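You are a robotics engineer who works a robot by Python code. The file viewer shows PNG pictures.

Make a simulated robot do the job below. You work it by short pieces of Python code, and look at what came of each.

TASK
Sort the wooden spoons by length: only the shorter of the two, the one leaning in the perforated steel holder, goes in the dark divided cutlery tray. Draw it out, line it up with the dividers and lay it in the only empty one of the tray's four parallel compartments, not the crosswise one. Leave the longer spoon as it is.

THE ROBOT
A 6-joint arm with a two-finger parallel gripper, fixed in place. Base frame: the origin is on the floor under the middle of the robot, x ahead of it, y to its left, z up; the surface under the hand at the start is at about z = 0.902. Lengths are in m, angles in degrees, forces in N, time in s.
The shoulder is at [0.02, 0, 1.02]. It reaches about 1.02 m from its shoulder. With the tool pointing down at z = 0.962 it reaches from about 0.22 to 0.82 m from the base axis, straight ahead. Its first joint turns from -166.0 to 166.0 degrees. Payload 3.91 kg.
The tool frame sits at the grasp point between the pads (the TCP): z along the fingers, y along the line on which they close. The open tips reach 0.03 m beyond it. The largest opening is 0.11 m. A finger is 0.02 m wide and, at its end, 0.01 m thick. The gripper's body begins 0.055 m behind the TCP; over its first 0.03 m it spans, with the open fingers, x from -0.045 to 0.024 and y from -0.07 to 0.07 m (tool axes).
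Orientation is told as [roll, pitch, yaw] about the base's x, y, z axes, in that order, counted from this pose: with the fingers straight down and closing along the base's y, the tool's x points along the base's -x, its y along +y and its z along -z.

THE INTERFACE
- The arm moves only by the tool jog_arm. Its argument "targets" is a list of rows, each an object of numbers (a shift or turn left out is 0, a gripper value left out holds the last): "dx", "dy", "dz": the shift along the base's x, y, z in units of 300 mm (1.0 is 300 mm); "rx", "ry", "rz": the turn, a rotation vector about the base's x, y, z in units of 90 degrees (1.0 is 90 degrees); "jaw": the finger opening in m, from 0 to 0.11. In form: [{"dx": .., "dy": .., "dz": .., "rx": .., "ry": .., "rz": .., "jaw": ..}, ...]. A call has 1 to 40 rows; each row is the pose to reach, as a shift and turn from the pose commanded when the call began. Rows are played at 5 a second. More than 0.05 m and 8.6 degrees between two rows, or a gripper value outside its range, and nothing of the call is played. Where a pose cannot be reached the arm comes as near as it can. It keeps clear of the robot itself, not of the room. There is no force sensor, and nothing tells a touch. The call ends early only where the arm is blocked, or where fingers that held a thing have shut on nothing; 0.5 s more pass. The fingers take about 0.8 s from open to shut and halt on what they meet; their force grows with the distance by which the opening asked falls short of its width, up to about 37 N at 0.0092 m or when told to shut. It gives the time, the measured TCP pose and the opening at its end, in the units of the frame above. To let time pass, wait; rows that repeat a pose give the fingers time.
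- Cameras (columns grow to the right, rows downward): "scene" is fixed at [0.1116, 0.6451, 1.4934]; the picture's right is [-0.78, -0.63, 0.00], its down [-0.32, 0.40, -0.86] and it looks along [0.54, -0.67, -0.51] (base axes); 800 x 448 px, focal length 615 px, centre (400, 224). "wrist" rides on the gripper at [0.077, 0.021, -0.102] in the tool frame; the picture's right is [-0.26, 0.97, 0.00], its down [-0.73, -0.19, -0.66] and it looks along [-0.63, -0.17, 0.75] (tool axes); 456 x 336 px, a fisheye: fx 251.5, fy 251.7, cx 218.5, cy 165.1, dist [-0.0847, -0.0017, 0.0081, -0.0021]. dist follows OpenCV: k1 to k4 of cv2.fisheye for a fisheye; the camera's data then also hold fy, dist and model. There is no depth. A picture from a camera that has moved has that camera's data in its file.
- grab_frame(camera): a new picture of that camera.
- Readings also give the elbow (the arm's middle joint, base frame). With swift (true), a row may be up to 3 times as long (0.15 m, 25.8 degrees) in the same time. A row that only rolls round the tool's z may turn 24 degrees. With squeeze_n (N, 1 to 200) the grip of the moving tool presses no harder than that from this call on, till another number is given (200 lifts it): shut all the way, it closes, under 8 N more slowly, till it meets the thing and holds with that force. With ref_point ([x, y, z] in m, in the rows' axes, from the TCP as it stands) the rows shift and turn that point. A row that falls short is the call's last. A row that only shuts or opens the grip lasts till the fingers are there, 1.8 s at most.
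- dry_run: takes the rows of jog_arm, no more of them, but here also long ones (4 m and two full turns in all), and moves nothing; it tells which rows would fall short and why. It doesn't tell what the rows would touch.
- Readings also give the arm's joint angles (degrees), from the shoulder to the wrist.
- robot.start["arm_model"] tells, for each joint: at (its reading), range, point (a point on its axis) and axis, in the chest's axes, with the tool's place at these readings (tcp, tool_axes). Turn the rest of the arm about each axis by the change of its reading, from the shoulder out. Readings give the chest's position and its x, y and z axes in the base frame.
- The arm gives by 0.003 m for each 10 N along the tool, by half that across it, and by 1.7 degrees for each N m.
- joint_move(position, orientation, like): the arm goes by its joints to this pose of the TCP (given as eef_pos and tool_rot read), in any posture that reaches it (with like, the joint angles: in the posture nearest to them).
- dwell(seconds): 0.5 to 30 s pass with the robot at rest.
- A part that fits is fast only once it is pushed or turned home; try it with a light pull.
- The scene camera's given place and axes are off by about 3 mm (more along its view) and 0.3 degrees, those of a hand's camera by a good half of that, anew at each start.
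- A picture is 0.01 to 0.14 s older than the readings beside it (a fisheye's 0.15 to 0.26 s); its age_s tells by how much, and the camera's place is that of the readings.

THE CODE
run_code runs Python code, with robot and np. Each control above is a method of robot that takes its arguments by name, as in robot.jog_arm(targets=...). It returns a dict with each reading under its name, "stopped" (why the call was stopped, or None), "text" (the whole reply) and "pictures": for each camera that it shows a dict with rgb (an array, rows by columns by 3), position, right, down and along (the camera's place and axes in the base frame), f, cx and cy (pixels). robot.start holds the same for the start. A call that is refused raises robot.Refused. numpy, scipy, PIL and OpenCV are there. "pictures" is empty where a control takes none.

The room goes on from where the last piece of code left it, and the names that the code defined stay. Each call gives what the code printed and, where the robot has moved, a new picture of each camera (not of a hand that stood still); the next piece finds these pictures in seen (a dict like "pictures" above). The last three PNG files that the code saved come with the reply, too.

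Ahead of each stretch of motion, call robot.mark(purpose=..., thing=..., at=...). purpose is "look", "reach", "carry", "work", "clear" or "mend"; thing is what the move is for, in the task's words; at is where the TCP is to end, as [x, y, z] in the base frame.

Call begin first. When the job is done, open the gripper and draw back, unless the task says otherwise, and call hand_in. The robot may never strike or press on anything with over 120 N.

Request:
begin()

```text
The code runs in /workdir/runs/start0.
time_s: 0.0
eef_pos: [0.3683, 0.0015, 1.2478]
tool_rot: [0.0, -0.1, 0.0]
finger_gap: 0.11
joint angles: [-0.4, -3.1, 0.0, 86.6, 0.0, 96.4, 0.4]
elbow: [-0.0319, 0.0006, 1.4351]
chest position: [0.0003, 0.0004, 1.0209]
chest axes: [[1.0, 0.0, 0.0], [0.0, 1.0, 0.0], [0.0, 0.0, 1.0]]
at 0 s; pictures: scene, wrist
```

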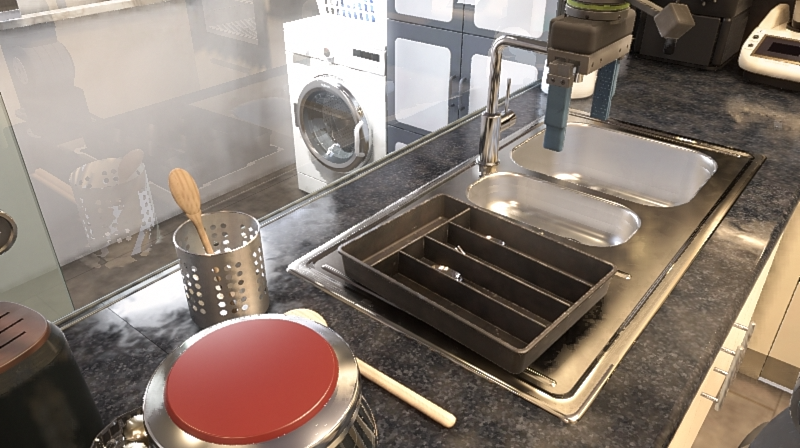

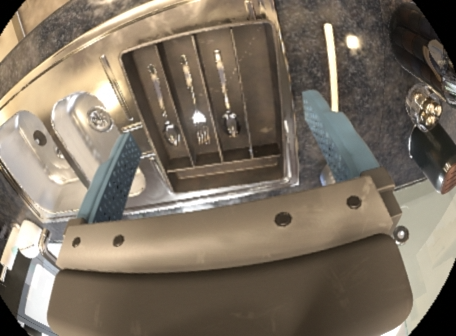

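```python
import cv2, json
from PIL import Image
print(robot.start.keys())
for k,v in robot.start.items():
    if k!='pictures': print(k, v)
P=robot.start['pictures']
for c in P:
    print(c,{k:v for k,v in P[c].items() if k!='rgb'})
def save(name,img,box=None,s=3):
    if box: img=img[box[1]:box[3],box[0]:box[2]]
    Image.fromarray(cv2.resize(np.ascontiguousarray(img),None,fx=s,fy=s,interpolation=cv2.INTER_CUBIC)).save(name)
save('a.png',P['scene']['rgb'],(130,140,330,350),5)
save('b.png',P['scene']['rgb'],(320,170,640,390),4)
save('c.png',P['wrist']['rgb'],None,3)
```

```text
dict_keys(['stopped', 'text', 'time_s', 'eef_pos', 'tool_rot', 'finger_gap', 'joint angles', 'elbow', 'chest position', 'chest axes', 'pictures', 'arm_model'])
stopped None
text time_s: 0.0
eef_pos: [0.3683, 0.0015, 1.2478]
tool_rot: [0.0, -0.1, 0.0]
finger_gap: 0.11
joint angles: [-0.4, -3.1, 0.0, 86.6, 0.0, 96.4, 0.4]
elbow: [-0.0319, 0.0006, 1.4351]
chest position: [0.0003, 0.0004, 1.0209]
chest axes: [[1.0, 0.0, 0.0], [0.0, 1.0, 0.0], [0.0, 0.0, 1.0]]
time_s 0.0
eef_pos [0.3683, 0.0015, 1.2478]
tool_rot [0.0, -0.1, 0.0]
finger_gap 0.11
joint angles [-0.4, -3.1, 0.0, 86.6, 0.0, 96.4, 0.4]
elbow [-0.0319, 0.0006, 1.4351]
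chest position [0.0003, 0.0004, 1.0209]
chest axes [[1.0, 0.0, 0.0], [0.0, 1.0, 0.0], [0.0, 0.0, 1.0]]
arm_model {'at': [-0.42, -3.05, 0.0, 86.63, 0.01, 96.39, 0.43], 'range': [[-164.0, 164.0], [-84.0, 118.0], [0.0, 0.0], [2.0, 152.0], [-164.0, 164.0], [-115.0, 115.0], [-172.0, 172.0]], 'point': [[0.02, 0.0, -0.17], [0.02, 0.0, 0.0], [0.0133, 0.0, 0.1258], [-0.0323, -0.0004, 0.4178], [0.0982, 0.0006, 0.4023], [0.3685, 0.0026, 0.4328], [0.3686, 0.0026, 0.3628]], 'axis': [[0.0, 0.0, -1.0], [-0.0074, 1.0, 0.0], [0.0, 0.0, 0.0], [-0.0074, 1.0, 0.0], [0.9937, 0.0073, 0.1119], [-0.0074, 1.0, 0.0001], [0.0006, 0.0002, -1.0]], 'slides': [False, False, False, False, False, False, False], 'tcp': [0.3686, 0.0026, 0.2278], 'tool_axes': [[-1.0, 0.0002, -0.0006], [0.0002, 1.0, 0.0002], [0.0006, 0.0002, -1.0]]}
scene {'position': array([0.1116, 0.6451, 1.4934]), 'right': array([-0.7779, -0.6284,  0.    ]), 'down': array([-0.3225,  0.3992, -0.8582]), 'along': array([ 0.5393, -0.6676, -0.5132]), 'f': 615.4, 'cx': 400.0, 'cy': 224.0, 'age_s': 0.09}
wrist {'position': array([0.2905, 0.0232, 1.3495]), 'right': array([0.2583, 0.966 , 0.0016]), 'down': array([ 0.7302, -0.1963,  0.6544]), 'along': array([ 0.6325, -0.1678, -0.7561]), 'f': 251.5, 'cx': 218.5, 'cy': 165.1, 'fy': 251.7, 'dist': array([-0.0847, -0.0017,  0.0081, -0.0021]), 'model': 'fisheye', 'age_s': 0.183}
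at 0 s; pictures: a.png, b.png, c.png
```

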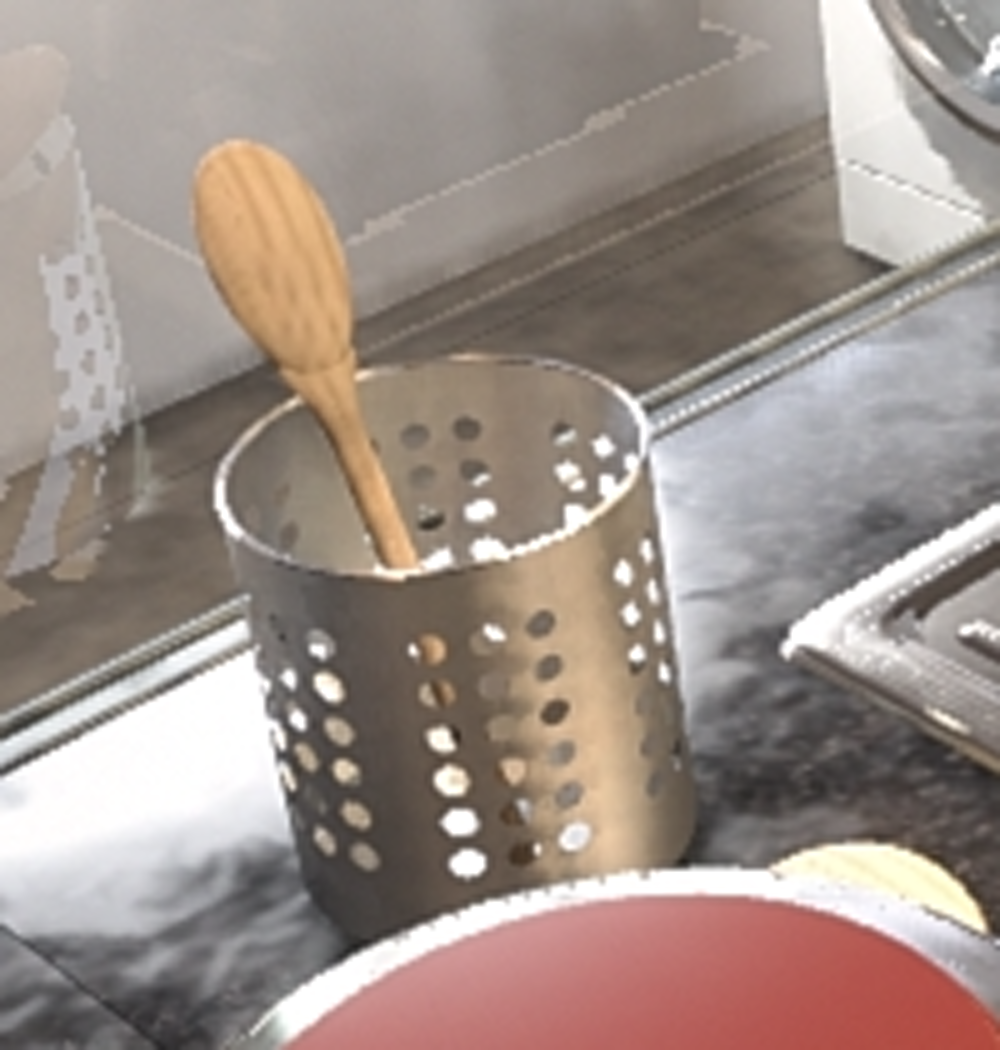

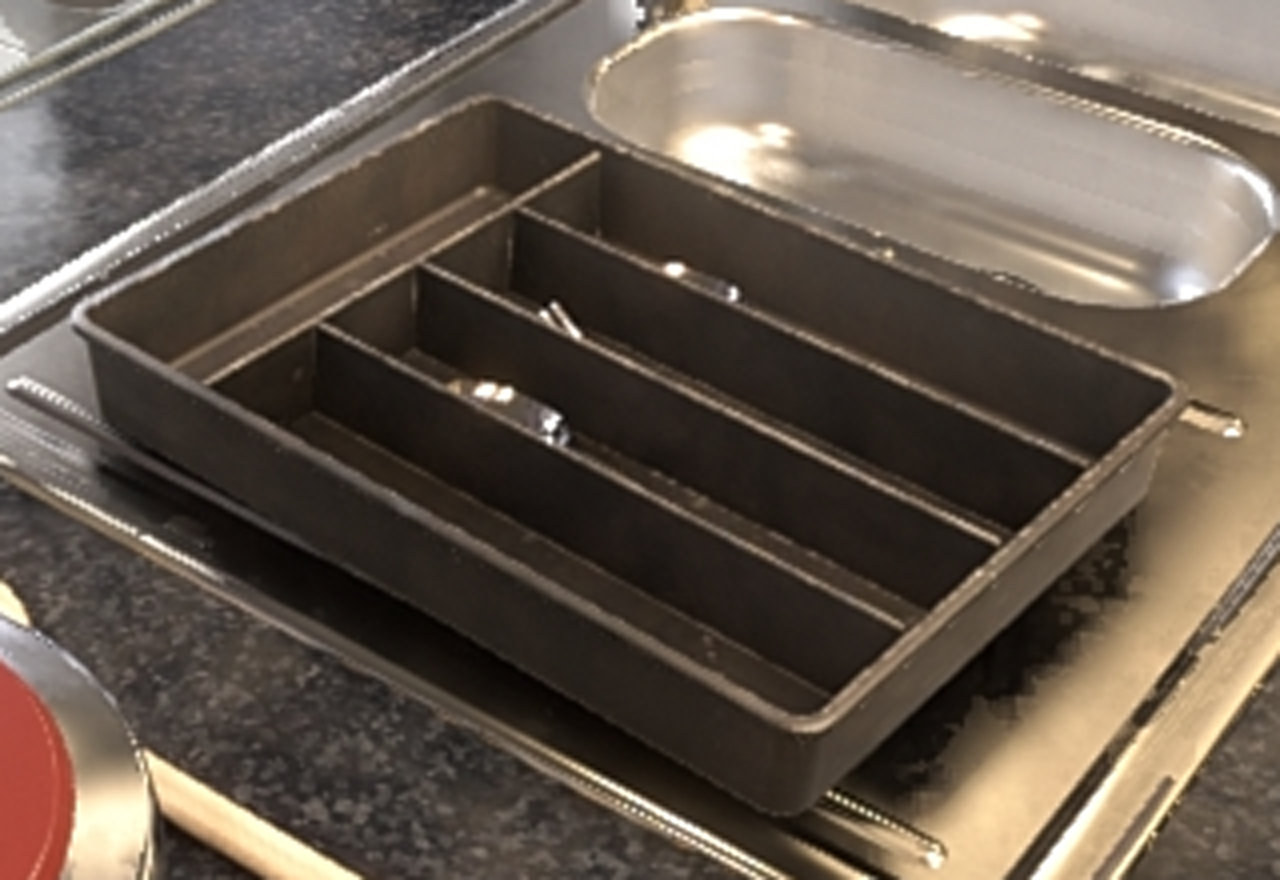

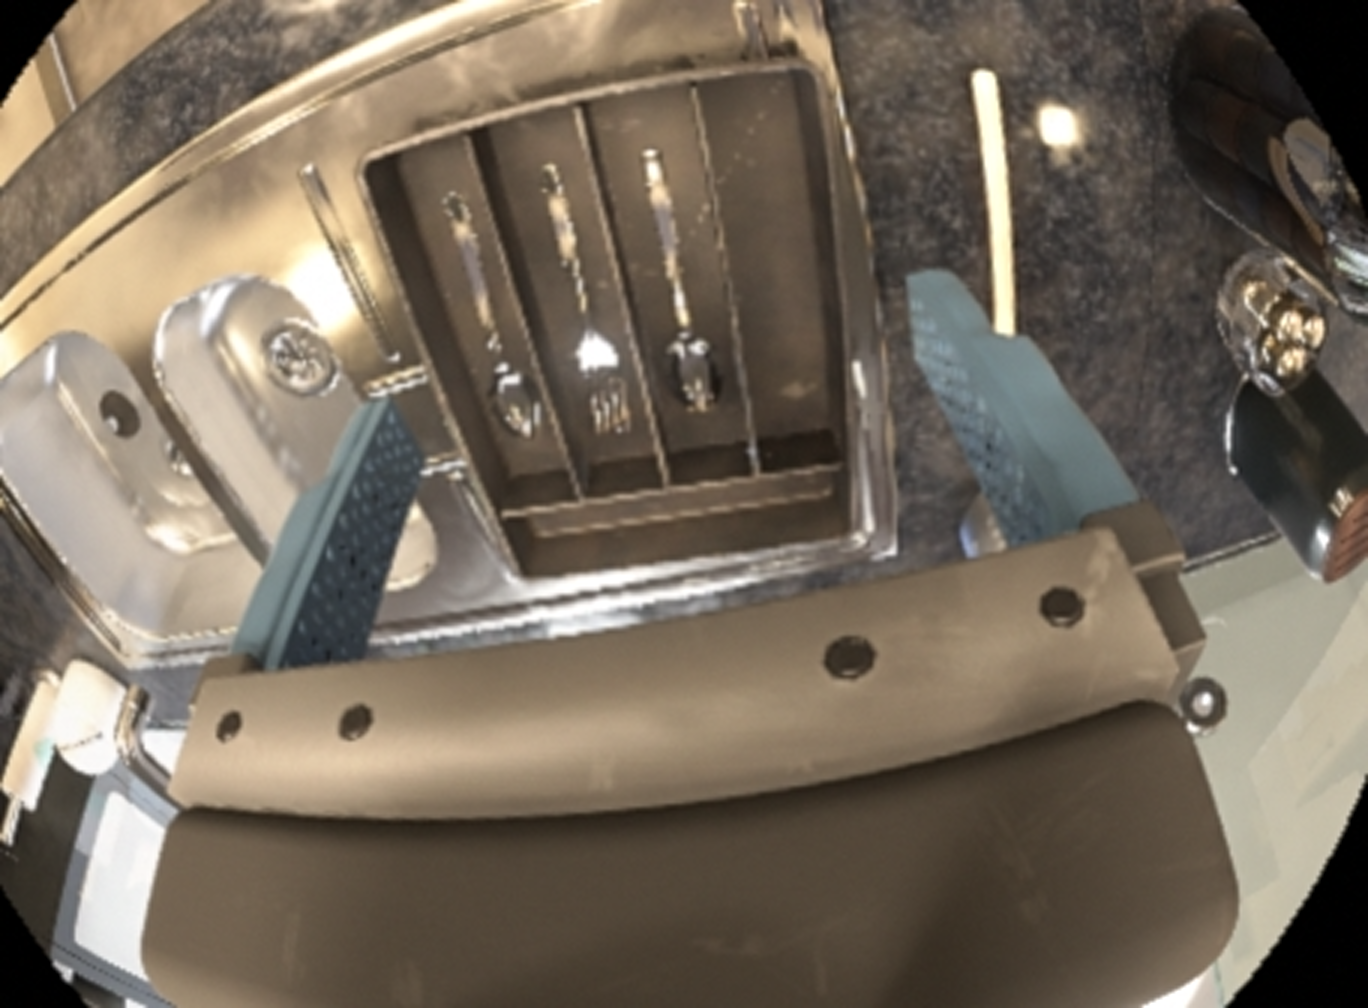

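```python
from scipy.spatial.transform import Rotation as Rot
from scipy.optimize import least_squares
np.set_printoptions(precision=4,suppress=True)
def ray(c,u,v):
    if c.get('model')=='fisheye':
        K=np.array([[c['f'],0,c['cx']],[0,c['fy'],c['cy']],[0,0,1.]])
        x,y=cv2.fisheye.undistortPoints(np.array([[[u,v]]],float),K,np.array(c['dist'],float))[0,0]
    else: x,y=(u-c['cx'])/c['f'],(v-c['cy'])/c['f']
    d=x*np.array(c['right'])+y*np.array(c['down'])+np.array(c['along'])
    return np.array(c['position']),d/np.linalg.norm(d)
def proj(c,p):
    p=np.atleast_2d(p)-c['position']
    X=np.stack([p@c['right'],p@c['down'],p@c['along']],1)
    if c.get('model')=='fisheye':
        r=np.hypot(X[:,0],X[:,1]);th=np.arctan2(r,X[:,2]);k=c['dist']
        td=th*(1+k[0]*th**2+k[1]*th**4+k[2]*th**6+k[3]*th**8)
        return np.stack([c['cx']+c['f']*td*X[:,0]/r,c['cy']+c['fy']*td*X[:,1]/r],1)
    return np.stack([c['cx']+c['f']*X[:,0]/X[:,2],c['cy']+c['f']*X[:,1]/X[:,2]],1)
def onz(c,u,v,z):
    o,d=ray(c,u,v);return o+d*(z-o[2])/d[2]
def tri(*obs):
    A=np.zeros((3,3));b=np.zeros(3);R=[ray(*o) for o in obs]
    for o,d in R:
        M=np.eye(3)-np.outer(d,d);A+=M;b+=M@o
    p=np.linalg.solve(A,b)
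    return p,[round(float(np.linalg.norm(np.cross(p-o,d))),4) for o,d in R]
S0=P['scene'];W0=P['wrist']
def un(x,y,box,s): return (box[0]+(x+.5)/s-.5,box[1]+(y+.5)/s-.5)
sb=lambda x,y:un(x,y,(320,170),4); wb=lambda x,y:un(x,y,(0,0),3); sa=lambda x,y:un(x,y,(130,140),5)
pts={'div3 far':((322,323),(757,474)),'div2 far':((420,263),(667,487)),'div1 far':((518,207),(581,501)),
'cross R':((598,156),(503,515)),'cross L':((207,382),(842,466)),
'div3 near':((903,627),(694,86)),'div2 near':((998,543),(578,108)),'div1 near':((1087,465),(467,138)),
'corner nearL':((812,725),(815,66)),'corner nearR':((1180,390),(363,160)),'corner farL':((80,315),(862,540)),'corner farR':((490,98),(520,580))}
for k,(a,b) in pts.items(): print(k,*tri((S0,*sb(*a)),(W0,*wb(*b))))
print('long spoon end',tri((S0,452,422),(W0,*wb(983,76))))
rim=[(218,495),(235,455),(300,403),(370,374),(470,357),(560,364),(620,390),(646,430),(630,478),(580,522),(500,556),(400,574),(310,566),(245,540)]
for z in [1.02,1.03,1.04,1.05,1.08]:
    q=np.array([onz(S0,*sa(*r),z) for r in rim])
    f=least_squares(lambda x:np.hypot(q[:,0]-x[0],q[:,1]-x[1])-x[2],[.7,.2,.06])
    print(z,f.x,np.abs(f.fun).max())
print(onz(S0,*sa(695,840),.902),onz(S0,*sa(310,910),.902))
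for uv in [(60,325),(170,270),(270,220),(400,157),(480,115)]: print(onz(S0,*uv,.902))
```

```text
div3 far [0.6247 0.0068 0.9523] [0.0027, 0.0027]
div2 far [ 0.6227 -0.0563  0.9501] [0.0034, 0.0034]
div1 far [ 0.6169 -0.1178  0.9517] [0.0025, 0.0025]
cross R [ 0.6155 -0.1781  0.951 ] [0.0025, 0.0025]
cross L [0.6333 0.0664 0.9519] [0.0028, 0.0028]
div3 near [0.3579 0.0272 0.9529] [0.0024, 0.0024]
div2 near [ 0.3535 -0.0346  0.9527] [0.0021, 0.0021]
div1 near [ 0.3494 -0.0975  0.9526] [0.0012, 0.0012]
corner nearL [0.3574 0.0919 0.9561] [0.0015, 0.0015]
corner nearR [ 0.3384 -0.1567  0.9586] [0.0023, 0.0023]
corner farL [0.6955 0.0732 0.9628] [0.0005, 0.0005]
corner farR [ 0.6854 -0.1932  0.9499] [0.003, 0.003]
long spoon end (array([0.3826, 0.2077, 0.9105]), [0.0019, 0.0019])
1.02 [0.8049 0.2149 0.0605] 0.00109870624202206
1.03 [0.7903 0.224  0.0592] 0.0010754974380133009
1.04 [0.7756 0.2331 0.0579] 0.0010522885911580862
1.05 [0.761  0.2421 0.0567] 0.00102907976492473
1.08 [0.717  0.2694 0.0528] 0.0009594532718474394
[0.7329 0.1951 0.902 ] [0.7962 0.2885 0.902 ]
[0.94   0.4146 0.902 ]
[0.9371 0.2324 0.902 ]
[0.9338 0.019  0.902 ]
[ 0.9209 -0.3567  0.902 ]
[ 0.9226 -0.6975  0.902 ]
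at 0 s; pictures: none, as the robot has not moved
```

```python
fr=[robot.grab_frame(camera='scene')['pictures']['scene']['rgb'].astype(float) for i in range(6)]
Sav=np.mean(fr,0); print(np.std(fr,0).mean())
im=Sav[120:320,10:210]
lo,hi=np.percentile(im,15),np.percentile(im,97)
save('a.png',np.clip((im-lo)/(hi-lo)*255,0,255).astype(np.uint8),None,5)
d=im[...,0]-im[...,2]
save('b.png',np.clip((d-5)*8,0,255).astype(np.uint8),None,5)
save('c.png',Sav.astype(np.uint8),(150,155,290,335),7)
print(onz(S0,*sa(330,390),1.045),onz(S0,*sa(540,885),.91))
```

```text
0.6591300274062035
[0.8239 0.2334 1.045 ] [0.7438 0.2439 0.91  ]
at 0 s; pictures: a.png, b.png, c.png
```

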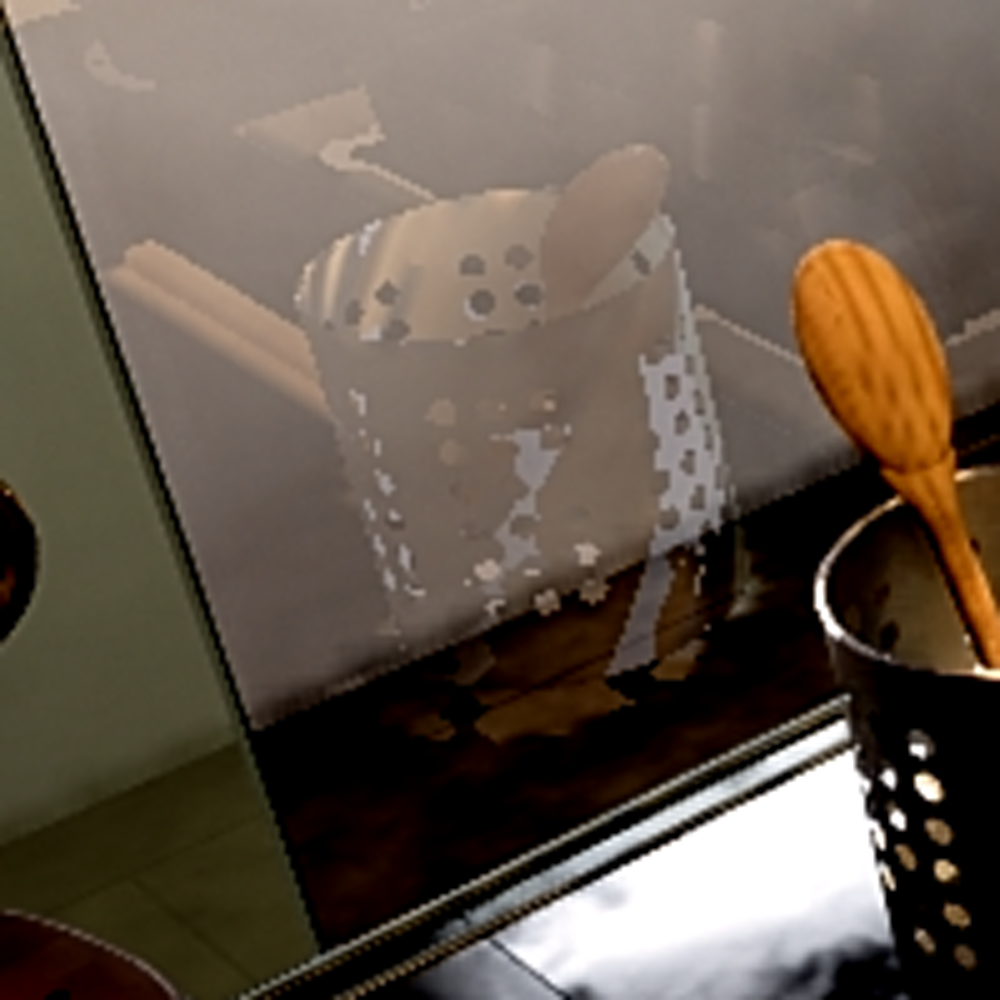

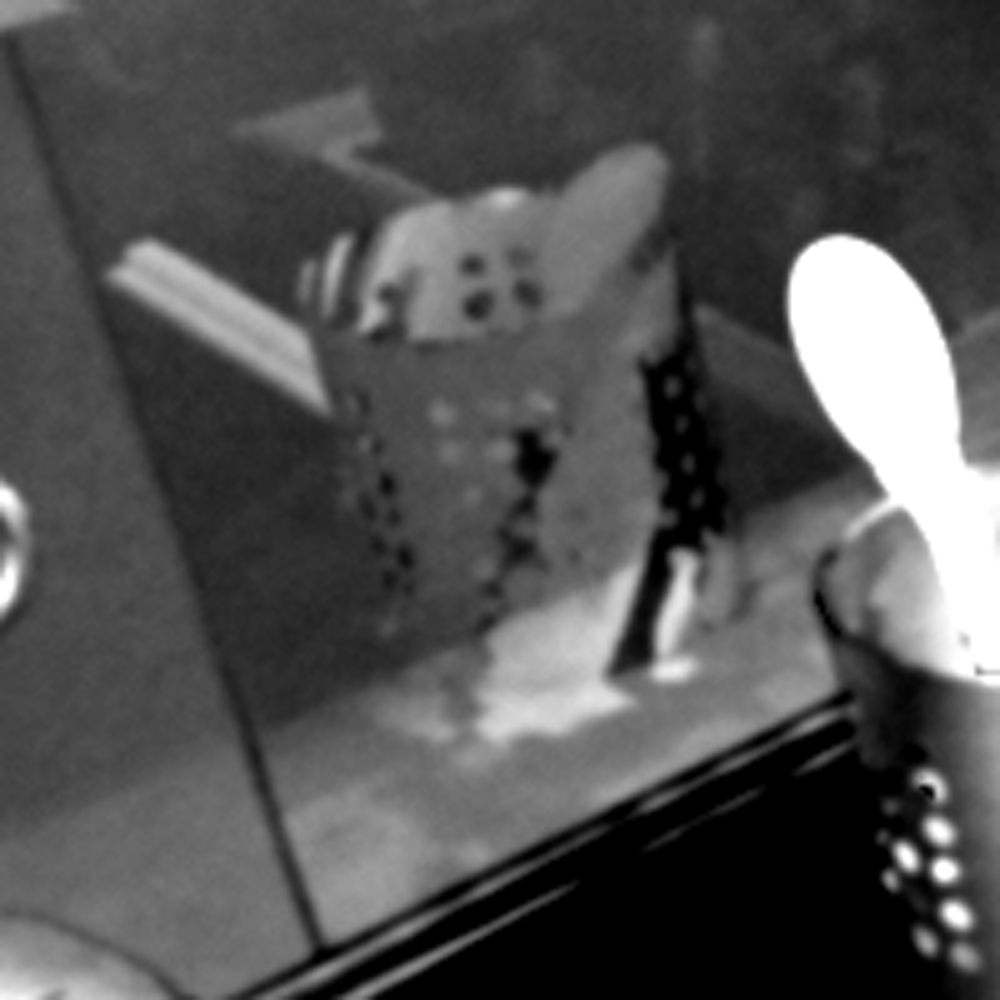

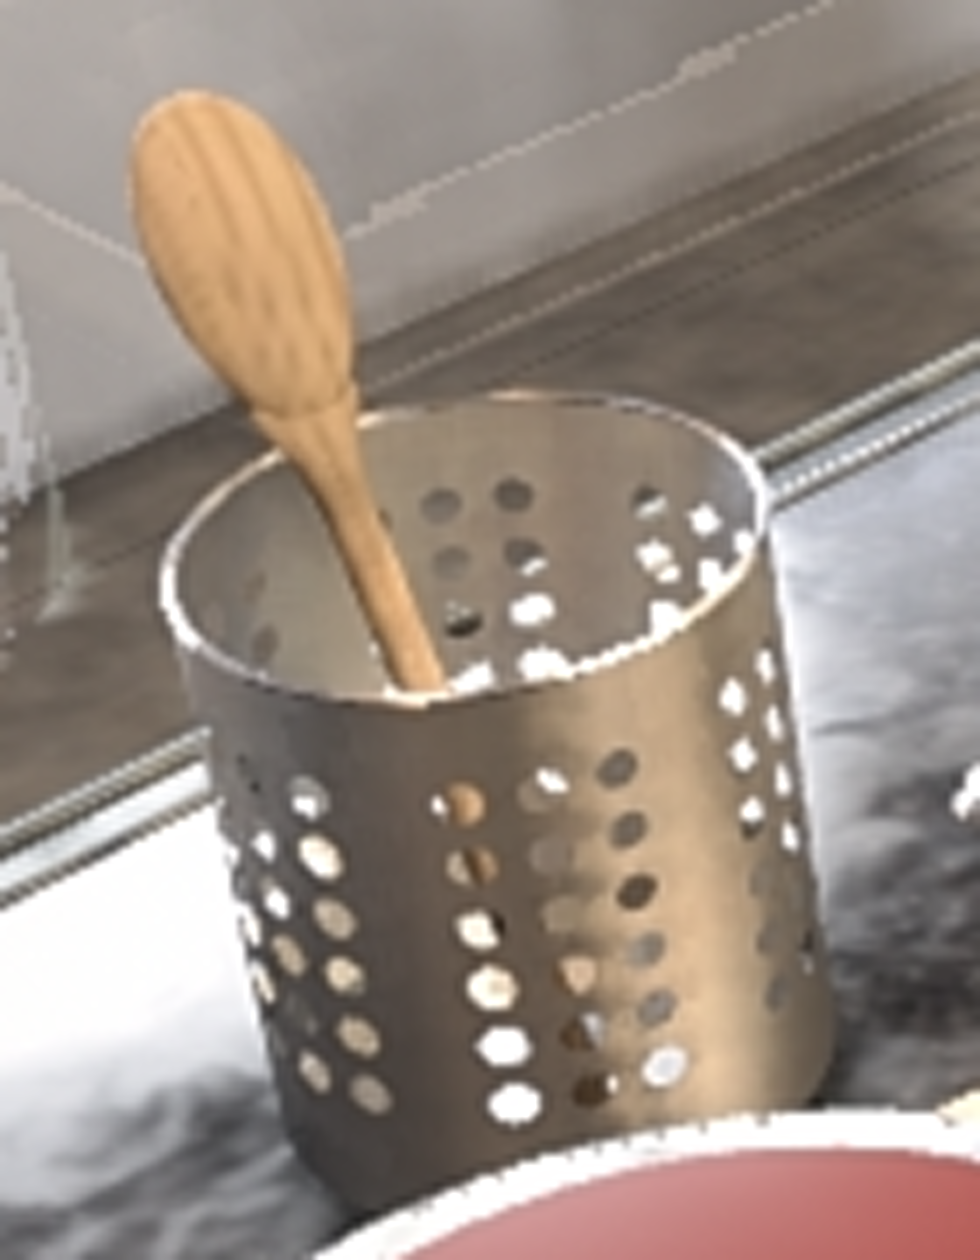

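```python
sr=lambda x,y:un(x,y,(10,120),5); sc=lambda x,y:un(x,y,(150,155),7)
def mirror(c,X,ang=0):
    n=np.array([np.cos(ang),np.sin(ang),0]);M=np.eye(3)-2*np.outer(n,n);p0=np.array([X,.25,0])
    m=dict(c);m['position']=p0+M@(c['position']-p0)
    for k in('right','down','along'):m[k]=M@c[k]
    return m
rim=[sc(*p) for p in [(166,590),(180,535),(220,490),(275,455),(370,420),(450,403),(530,396),(630,403),(700,428),(750,470),(765,510),(745,565),(700,610),(630,650),(540,682),(420,700),(330,696),(240,676),(185,640)]]
rrim=[sr(*p) for p in [(297,295),(312,255),(375,220),(440,198),(510,189),(665,218),(365,342),(460,340),(520,328)]]
def res(x):
    cx,cy,r,X=x[:4]
    q=np.array([onz(S0,*p,z) for p in rim]+[onz(mirror(S0,X),*p,z) for p in rrim])
    return np.hypot(q[:,0]-cx,q[:,1]-cy)-r
for z in [1.035,1.04,1.045,1.05,1.055]:
    f=least_squares(res,[.77,.24,.058,.94]);M=mirror(S0,f.x[3])
    print(z,f.x,np.abs(f.fun).max(),tri((S0,*sc(180,93)),(M,*sr(655,150))),tri((S0,*sc(243,250)),(M,*sr(600,225))))
def overlay(c,curves,box,s,name,img=None):
    img=c['rgb'] if img is None else img
    if box is None: box=(0,0,img.shape[1],img.shape[0])
    im=cv2.resize(np.ascontiguousarray(img[box[1]:box[3],box[0]:box[2]]),None,fx=s,fy=s,interpolation=cv2.INTER_CUBIC)
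    cols=[(255,0,0),(0,255,0),(0,128,255),(255,255,0),(255,0,255),(0,255,255)]
    for i,cv in enumerate(curves):
        uv=(proj(c,np.array(cv))-np.array(box[:2])+.5)*s-.5
        if len(uv)==1: cv2.circle(im,tuple(np.round(uv[0]).astype(int).tolist()),4,cols[i%6],1)
        else: cv2.polylines(im,[np.round(uv).astype(np.int32)],False,cols[i%6],1)
    Image.fromarray(im).save(name)
def circ(x,y,r,z):
    t=np.linspace(0,2*np.pi,60);return np.stack([x+r*np.cos(t),y+r*np.sin(t),z+0*t],1)
cs=[]
for z in [1.04,1.05]:
    f=least_squares(res,[.77,.24,.058,.94]);cs+=[circ(*f.x[:3],z),circ(*f.x[:3],.902)]
overlay(S0,cs,(150,155,290,345),6,'a.png')
```

```text
1.035 [0.7832 0.2286 0.0592 0.9359] 0.0035550034269276054 (array([0.8881, 0.212 , 1.0984]), [0.0014, 0.0014]) (array([0.8625, 0.2212, 1.0707]), [0.0011, 0.0011])
1.04 [0.7758 0.2332 0.0585 0.9269] 0.003516227261351229 (array([0.8797, 0.2168, 1.1027]), [0.0014, 0.0014]) (array([0.8543, 0.2258, 1.0753]), [0.0011, 0.0011])
1.045 [0.7685 0.2377 0.0579 0.9179] 0.0034774509513913893 (array([0.8712, 0.2215, 1.107 ]), [0.0013, 0.0013]) (array([0.8461, 0.2304, 1.0799]), [0.0011, 0.0011])
1.05 [0.7612 0.2423 0.0572 0.9089] 0.0034386748267013906 (array([0.8627, 0.2262, 1.1113]), [0.0013, 0.0013]) (array([0.8379, 0.2351, 1.0845]), [0.001, 0.001])
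1.055 [0.7539 0.2468 0.0566 0.8999] 0.0033998986154441524 (array([0.8543, 0.2309, 1.1156]), [0.0013, 0.0013]) (array([0.8298, 0.2397, 1.0891]), [0.001, 0.001])
at 0 s; pictures: a.png
```

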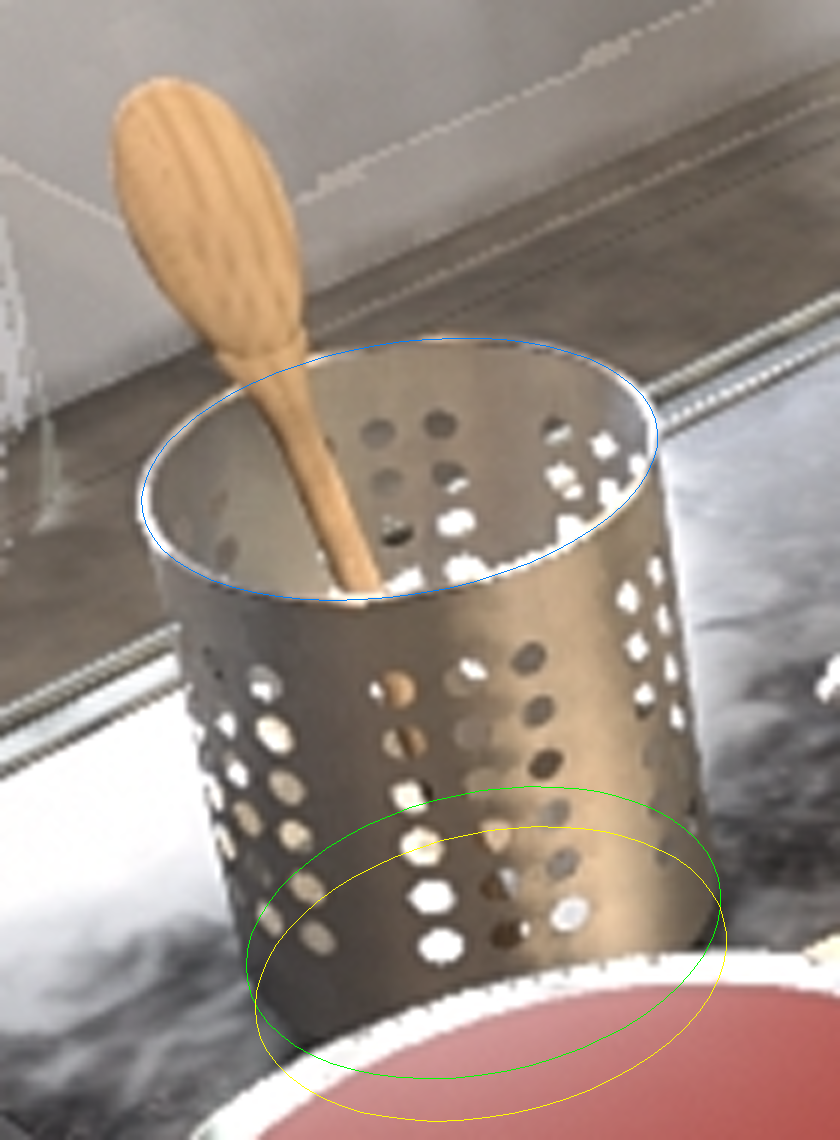

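```python
R0=np.diag([-1.,1,-1])
def ori(r,p,y): return Rot.from_euler('xyz',[r,p,y],degrees=True)
def axes(R): return R.as_matrix()@R0
cmd={'p':np.array(robot.start['eef_pos']),'R':ori(0,0,0),'j':.11}
def row(p,R,j):
    d=(p-cmd['p'])/.3;r=(R*cmd['R'].inv()).as_rotvec(degrees=True)/90
    return dict(dx=float(d[0]),dy=float(d[1]),dz=float(d[2]),rx=float(r[0]),ry=float(r[1]),rz=float(r[2]),jaw=float(j))
def ease(n): 
    t=np.arange(1,n+1)/n; return (1-np.cos(np.pi*t))/2
def line(p,R,j,n,ctrl=None):
    out=[];rv=(R*cmd['R'].inv()).as_rotvec()
    for s in ease(n):
        q=cmd['p']+(p-cmd['p'])*s if ctrl is None else (1-s)**2*cmd['p']+2*s*(1-s)*ctrl+s*s*p
        out.append((q,Rot.from_rotvec(rv*s)*cmd['R'],cmd['j']+(j-cmd['j'])*s))
    return out
def dry(path): print(robot.dry_run(targets=[row(*x) for x in path])['text'])
def play(path,**k):
    global last
    last=robot.jog_arm(targets=[row(*x) for x in path],**k)
    print(last['text'])
    if last['stopped'] is None: cmd.update(p=np.array(path[-1][0]),R=path[-1][1],j=path[-1][2])
    print('cmd',cmd['p'],cmd['R'].as_euler('xyz',degrees=True),last['stopped'])
    return last
G=np.array([.811,.226,1.014]);Rg=ori(0,-35,-10);zt=axes(Rg)[:,2]
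pg=G-.022*zt; ppre=pg-.09*zt
print(pg,ppre)
path=line(ppre,Rg,.04,15,ctrl=ppre-.14*zt)
dry(path+[(pg,Rg,.04),(pg+[.012,0,.16],Rg,.04),(np.array([.52,.045,1.05]),ori(0,15,-4),.04),(np.array([.52,.045,.935]),ori(0,15,-4),.04)])
```

```text
[0.7986 0.2282 1.032 ] [0.7477 0.2372 1.1057]
every row is in reach
at 0 s; pictures: scene, wrist
```

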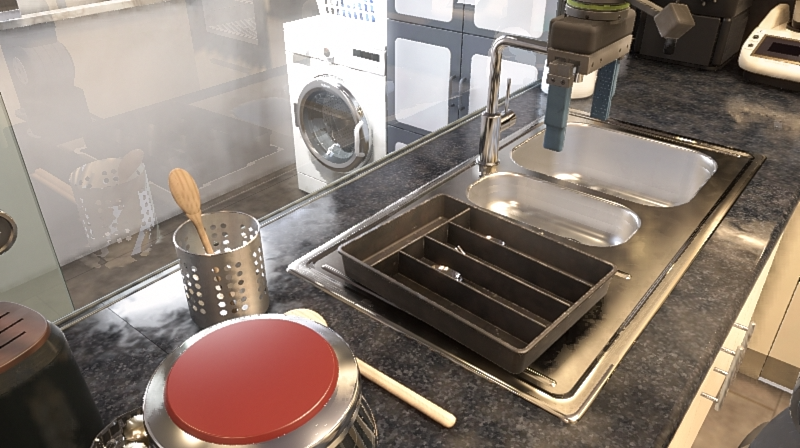

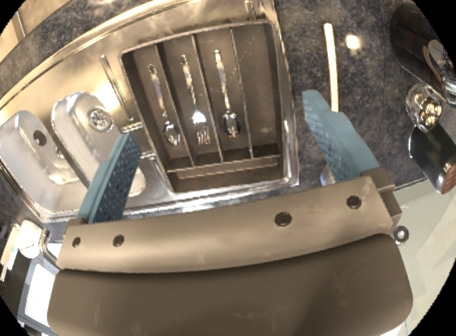

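```python
W0av=np.mean([robot.grab_frame(camera='wrist')['pictures']['wrist']['rgb'].astype(float) for i in range(4)],0).astype(np.uint8)
robot.mark(purpose='reach',thing='shorter wooden spoon',at=pg.tolist())
play(path)
```

```text
Traceback (most recent call last):
  File "code6", line 4, in <module>
    play(path)
    ~~~~^^^^^^
  File "code5", line 20, in play
    last=robot.jog_arm(targets=[row(*x) for x in path],**k)
Refused: row 5 steps farther than a row can; nothing moved
at 0 s; pictures: scene, wrist
```

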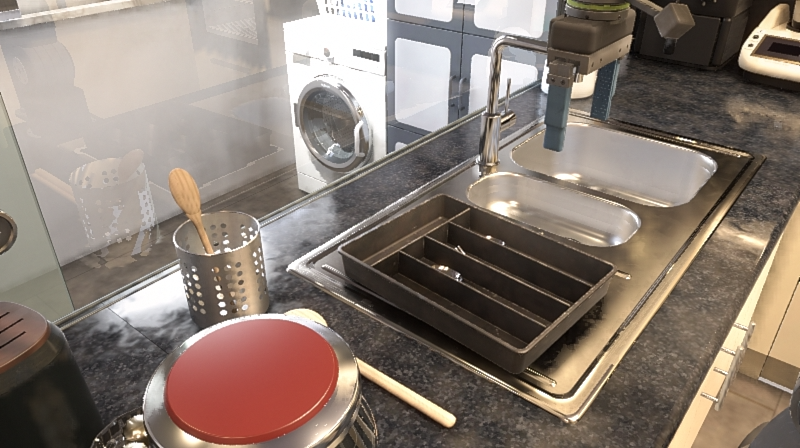

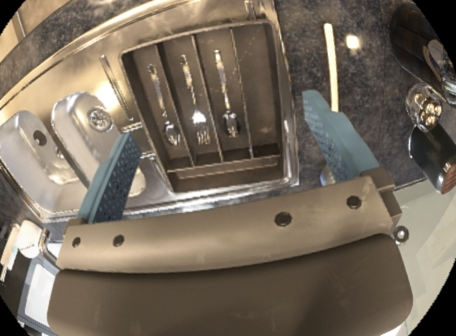

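```python
def steps(path):
    pp=[(cmd['p'],cmd['R'],0)]+path
    return max(np.linalg.norm(a[0]-b[0]) for a,b in zip(pp,pp[1:])),max(np.degrees((a[1]*b[1].inv()).magnitude()) for a,b in zip(pp,pp[1:]))
path=line(ppre,Rg,.04,19,ctrl=ppre-.14*zt);print(steps(path))
robot.mark(purpose='reach',thing='shorter wooden spoon',at=ppre.tolist())
play(path)
```

```text
(np.float64(0.04446480628180699), np.float64(3.0023802489970164))
time_s: 4.2
eef_pos: [0.7494, 0.2385, 1.1051]
tool_rot: [-0.1, -35.0, -10.0]
finger_gap: 0.0411
joint angles: [-22.9, 44.0, 0.0, 51.7, -22.1, 55.9, 40.7]
elbow: [0.2673, 0.1048, 1.3432]
joints allow a turn about the tool's z of: [130.0, -210.0]
chest position: [0.0003, 0.0004, 1.0209]
chest axes: [[1.0, 0.0, 0.0], [0.0, 1.0, 0.0], [0.0, 0.0, 1.0]]
cmd [0.7477 0.2372 1.1057] [ -0. -35. -10.] None
at 4 s; pictures: scene, wrist
```

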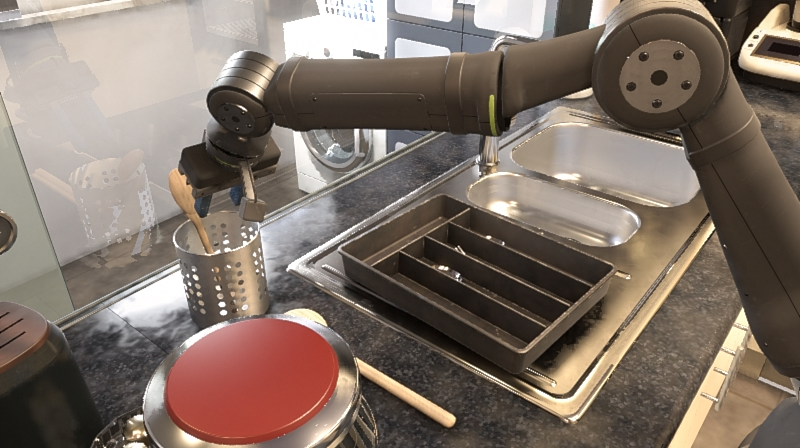

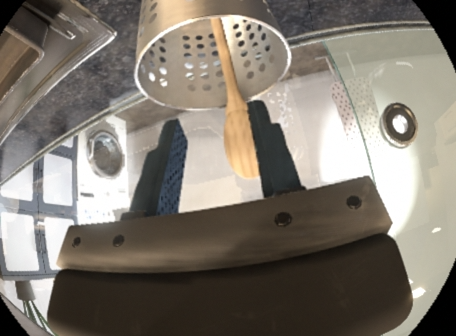

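```python
def grab(cam,n=4):
    fs=[robot.grab_frame(camera=cam)['pictures'][cam] for i in range(n)]
    c=dict(fs[-1]);c['rgb']=np.mean([f['rgb'].astype(float) for f in fs],0).round().astype(np.uint8);return c
W1=grab('wrist');S1=grab('scene');st1=last
print({k:v for k,v in W1.items() if k!='rgb'})
overlay(W1,[circ(.780,.230,.059,1.037),[[.728,.243,.91],[.885,.214,1.10]],[G]],(120,0,310,200),6,'a.png')
save('b.png',W1['rgb'],(120,0,310,200),6)
```

```text
{'position': array([0.6305, 0.2787, 1.144 ]), 'right': array([0.3762, 0.915 , 0.1456]), 'down': array([ 0.1859, -0.2285,  0.9557]), 'along': array([ 0.9077, -0.3324, -0.2561]), 'f': 251.5, 'cx': 218.5, 'cy': 165.1, 'fy': 251.7, 'dist': array([-0.0847, -0.0017,  0.0081, -0.0021]), 'model': 'fisheye', 'age_s': 0.201}
at 4 s; pictures: a.png, b.png
```

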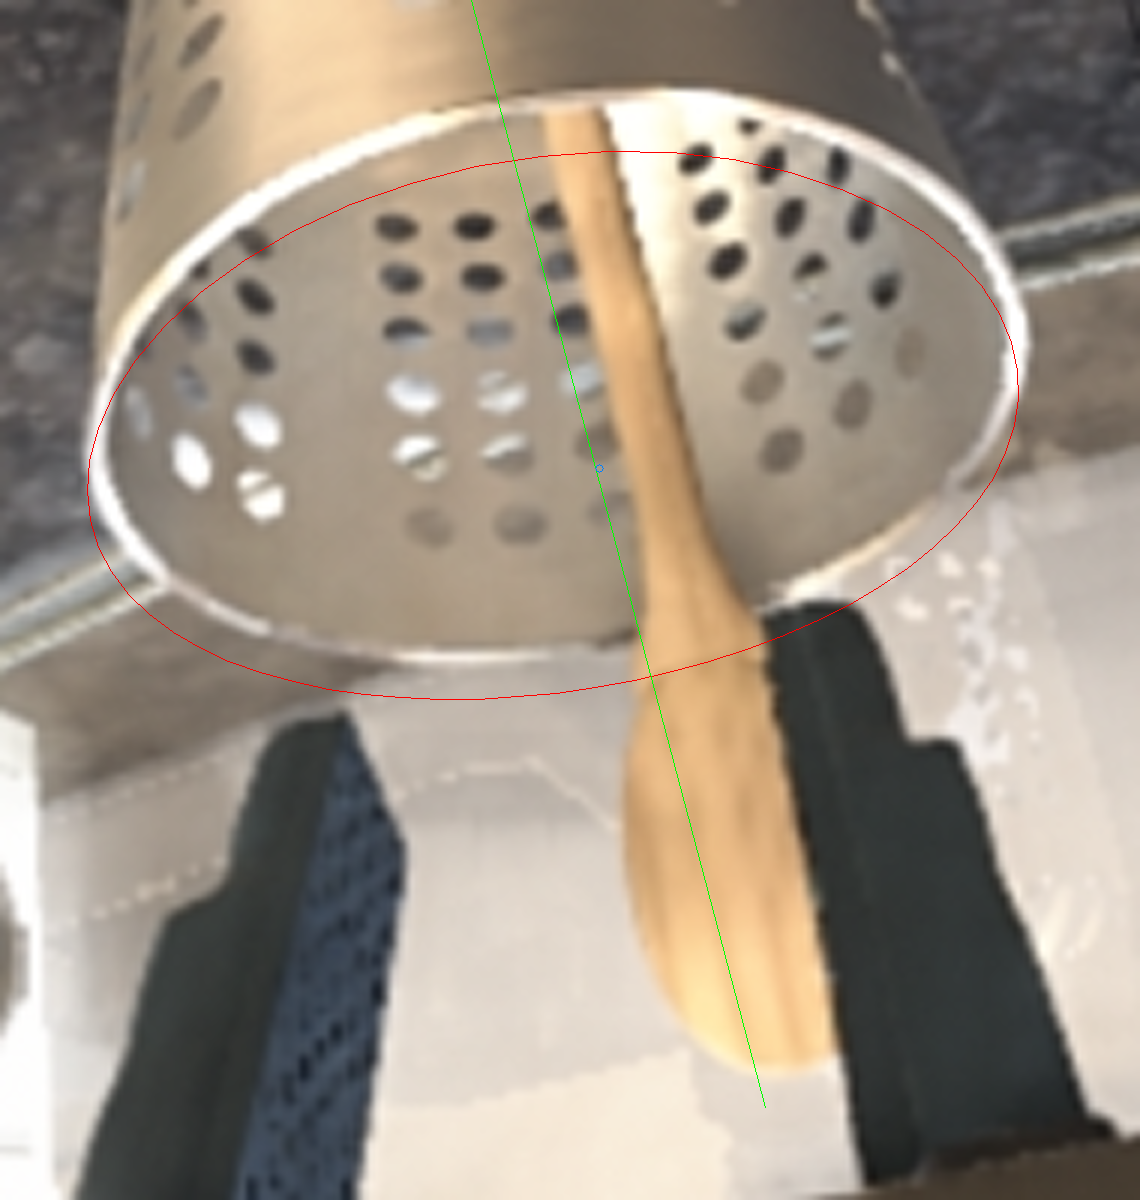

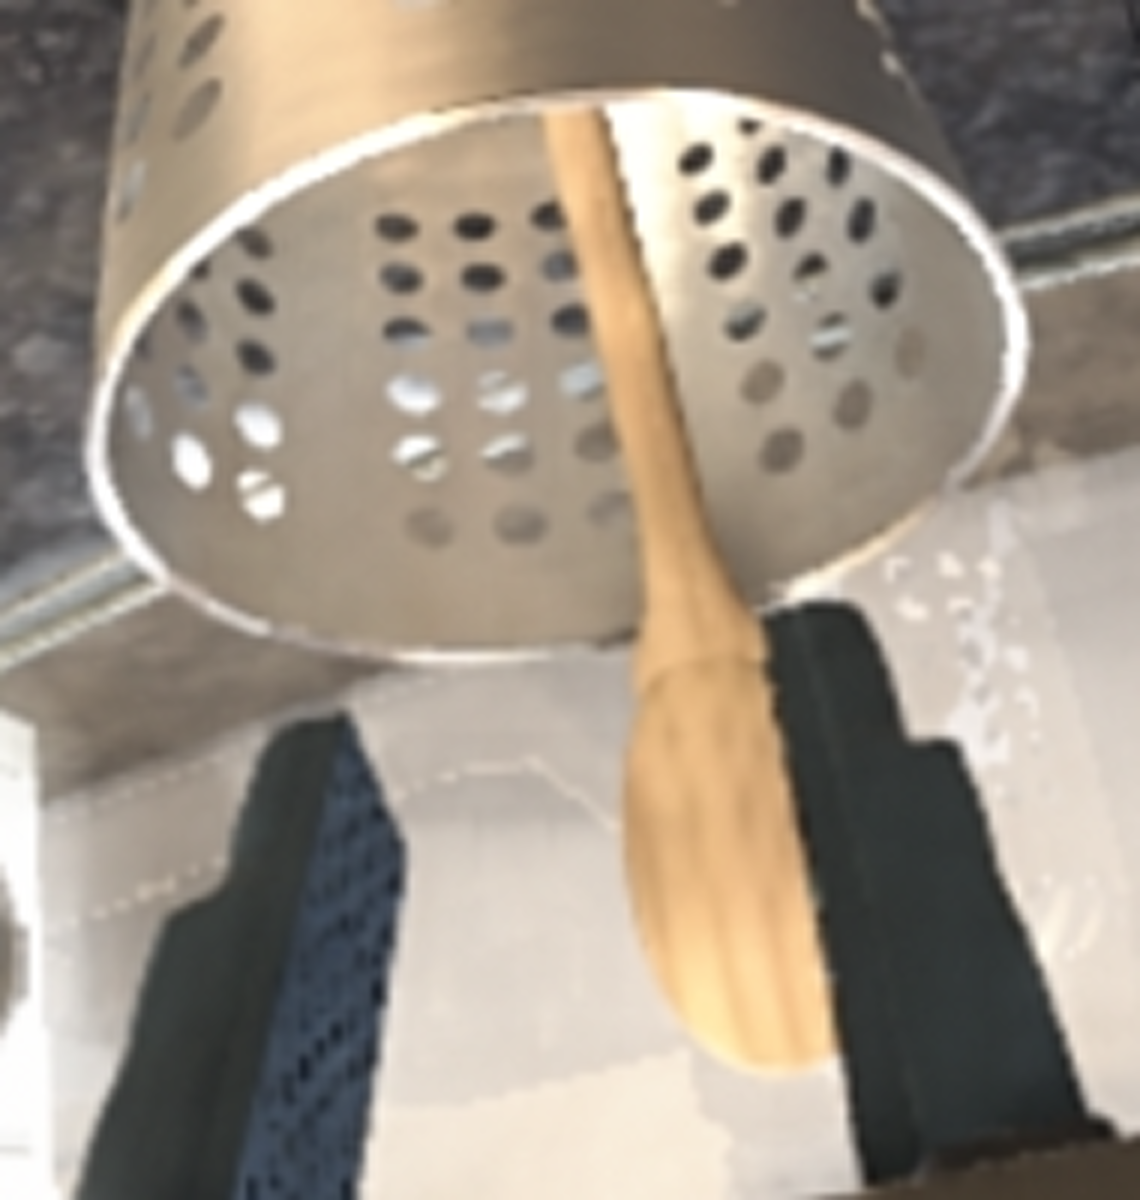

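```python
w1=lambda x,y:un(x,y,(120,0),6)
wrim=[w1(*p) for p in [(96,460),(115,370),(170,292),(250,220),(350,160),(450,120),(560,99),(700,98),(800,117),(900,165),(970,225),(1010,295),(1018,350),(1000,425),(950,490),(860,560),(790,595),(580,648),(480,657),(380,653),(260,630),(170,588),(115,530)]]
def pert(c,x):
    B=np.stack([c['right'],c['down'],c['along']],1);B2=B@Rot.from_rotvec(x[3:6]).as_matrix()
    m=dict(c);m['position']=c['position']+B@x[:3];m['right'],m['down'],m['along']=B2.T;return m
def miss(a,b):
    (o1,d1),(o2,d2)=ray(*a),ray(*b);n=np.cross(d1,d2);return (o2-o1)@n/np.linalg.norm(n)
keys=[k for k in pts if 'corner' not in k]
sp={'neckL':((252,412),(767,657)),'neckR':((355,385),(634,692)),'neckC':((305,410),(698,660)),'tip':((182,92),(797,1075))}
def res(x):
    S=pert(S0,x[:6]);Wa=pert(W0,x[6:12]);Wb=pert(W1,x[6:12]);cx,cy,r,z=x[12:16]
    o=list(x[:6]/np.array([.003,.003,.005,.005,.005,.005]))+list(x[6:12]/np.array([.0016,.0016,.0025,.003,.003,.003]))
    for k in keys:o.append(miss((S,*sb(*pts[k][0])),(Wa,*wb(*pts[k][1])))/.001)
    for c,rr,sg in((S,rim,.0008),(Wb,wrim,.0006)):
        q=np.array([onz(c,*p,z) for p in rr]);o+=list((np.hypot(q[:,0]-cx,q[:,1]-cy)-r)/sg)
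    for k,(a,b) in sp.items():o.append(miss((S,*sc(*a)),(Wb,*w1(*b)))/.0015)
    return np.array(o)
f=least_squares(res,[0]*12+[.78,.23,.059,1.037],x_scale=.003);X=f.x;print(X,np.abs(f.fun).max());print(np.sqrt(np.diag(np.linalg.inv(f.jac.T@f.jac))))
S=pert(S0,X[:6]);Wa=pert(W0,X[6:12]);Wb=pert(W1,X[6:12])
for k,(a,b) in sp.items():print(k,tri((S,*sc(*a)),(Wb,*w1(*b))))
for k,(a,b) in pts.items(): print(k,*tri((S,*sb(*a)),(Wa,*wb(*b))))
def plane(c,a,b):
    o,d1=ray(c,*a);_,d2=ray(c,*b);n=np.cross(d1,d2);return o,n/np.linalg.norm(n)
def hit(c,uv,pl):
    o,d=ray(c,*uv);return o+d*((pl[0]-o)@pl[1])/(d@pl[1])
pl=plane(S,sc(350,510),sc(417,685))
h=[hit(Wb,w1(*p),pl) for p in [(575,115),(668,500),(702,670)]];print(h)
a=h[1]-h[0];a/=np.linalg.norm(a);print(a,np.degrees(np.arcsin(a[2])),np.degrees(np.arctan2(a[1],a[0])))
```

```text
[ 0.0005  0.0019 -0.0003 -0.0023  0.0002 -0.0032 -0.      0.0007  0.0001
 -0.0025  0.0002  0.0034  0.7782  0.2326  0.0586  1.0329] 1.815035717002862
[0.0024 0.0024 0.0022 0.0025 0.0027 0.0029 0.0015 0.0015 0.0017 0.0022
 0.0029 0.0023 0.002  0.0017 0.0003 0.0018]
neckL (array([0.8408, 0.2386, 1.0411]), [0.0012, 0.0012])
neckR (array([0.8331, 0.2186, 1.0428]), [0.0, 0.0])
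neckC (array([0.8377, 0.2284, 1.0389]), [0.0005, 0.0005])
tip (array([0.8712, 0.2231, 1.1003]), [0.0007, 0.0007])
div3 far [0.6267 0.0061 0.9488] [0.0002, 0.0002]
div2 far [ 0.625  -0.0576  0.9461] [0.0006, 0.0006]
div1 far [ 0.6194 -0.1198  0.9474] [0.0001, 0.0001]
cross R [ 0.6183 -0.1808  0.9462] [0.0, 0.0]
cross L [0.6352 0.0661 0.9487] [0.0003, 0.0003]
div3 near [0.3583 0.0271 0.9493] [0.0003, 0.0003]
div2 near [ 0.3541 -0.0354  0.9487] [0.0002, 0.0002]
div1 near [ 0.35   -0.099   0.9481] [0.0005, 0.0005]
corner nearL [0.3578 0.0923 0.953 ] [0.0007, 0.0007]
corner nearR [ 0.3389 -0.1592  0.9536] [0.0008, 0.0008]
corner farL [0.6975 0.0729 0.9597] [0.0028, 0.0028]
corner farR [ 0.6887 -0.1961  0.9453] [0.0003, 0.0003]
[array([0.7818, 0.242 , 0.9682]), array([0.8163, 0.2342, 1.0217]), array([0.8323, 0.2301, 1.0431])]
[ 0.5385 -0.1208  0.8339] 56.50180128958256 -12.643208577540467
at 4 s; pictures: none, as the robot has not moved
```

```python
from scipy.ndimage import map_coordinates
def edges(c,p,q,ts,half,fn,thr=None):
    im=fn(c['rgb'].astype(float));p=np.array(p);q=np.array(q);d=(q-p)/np.linalg.norm(q-p);n=np.array([d[1],-d[0]])
    out=[]
    for t in ts:
        m=p+(q-p)*t;s=np.arange(-half,half+.01,.1);uv=m+s[:,None]*n
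        v=map_coordinates(im,[uv[:,1],uv[:,0]],order=3);g=np.gradient(v);k=len(s)//2
        out.append((uv[np.argmax(g[:k])],uv[k+np.argmin(g[k:])]))
    return np.array(out)
S['rgb']=Sav.round().astype(np.uint8)
fn=lambda im:im[...,0]-im[...,2]
eS=edges(S,sc(182,92),sc(417,685),np.linspace(.02,.98,33),20,fn)
eW=edges(Wb,w1(797,1075),w1(575,115),np.linspace(.02,.98,33),22,fn)
def show(c,e,box,s,name):
    im=cv2.resize(np.ascontiguousarray(c['rgb'][box[1]:box[3],box[0]:box[2]]),None,fx=s,fy=s,interpolation=cv2.INTER_CUBIC)
    for p in np.reshape(e,(-1,2)):cv2.circle(im,tuple(np.round((p-box[:2]+.5)*s-.5).astype(int).tolist()),2,(0,0,255),-1)
    Image.fromarray(im).save(name)
show(S,eS,(150,155,240,265),10,'a.png');show(Wb,eW,(180,0,290,200),6,'b.png')
```

```text
at 4 s; pictures: a.png, b.png
```

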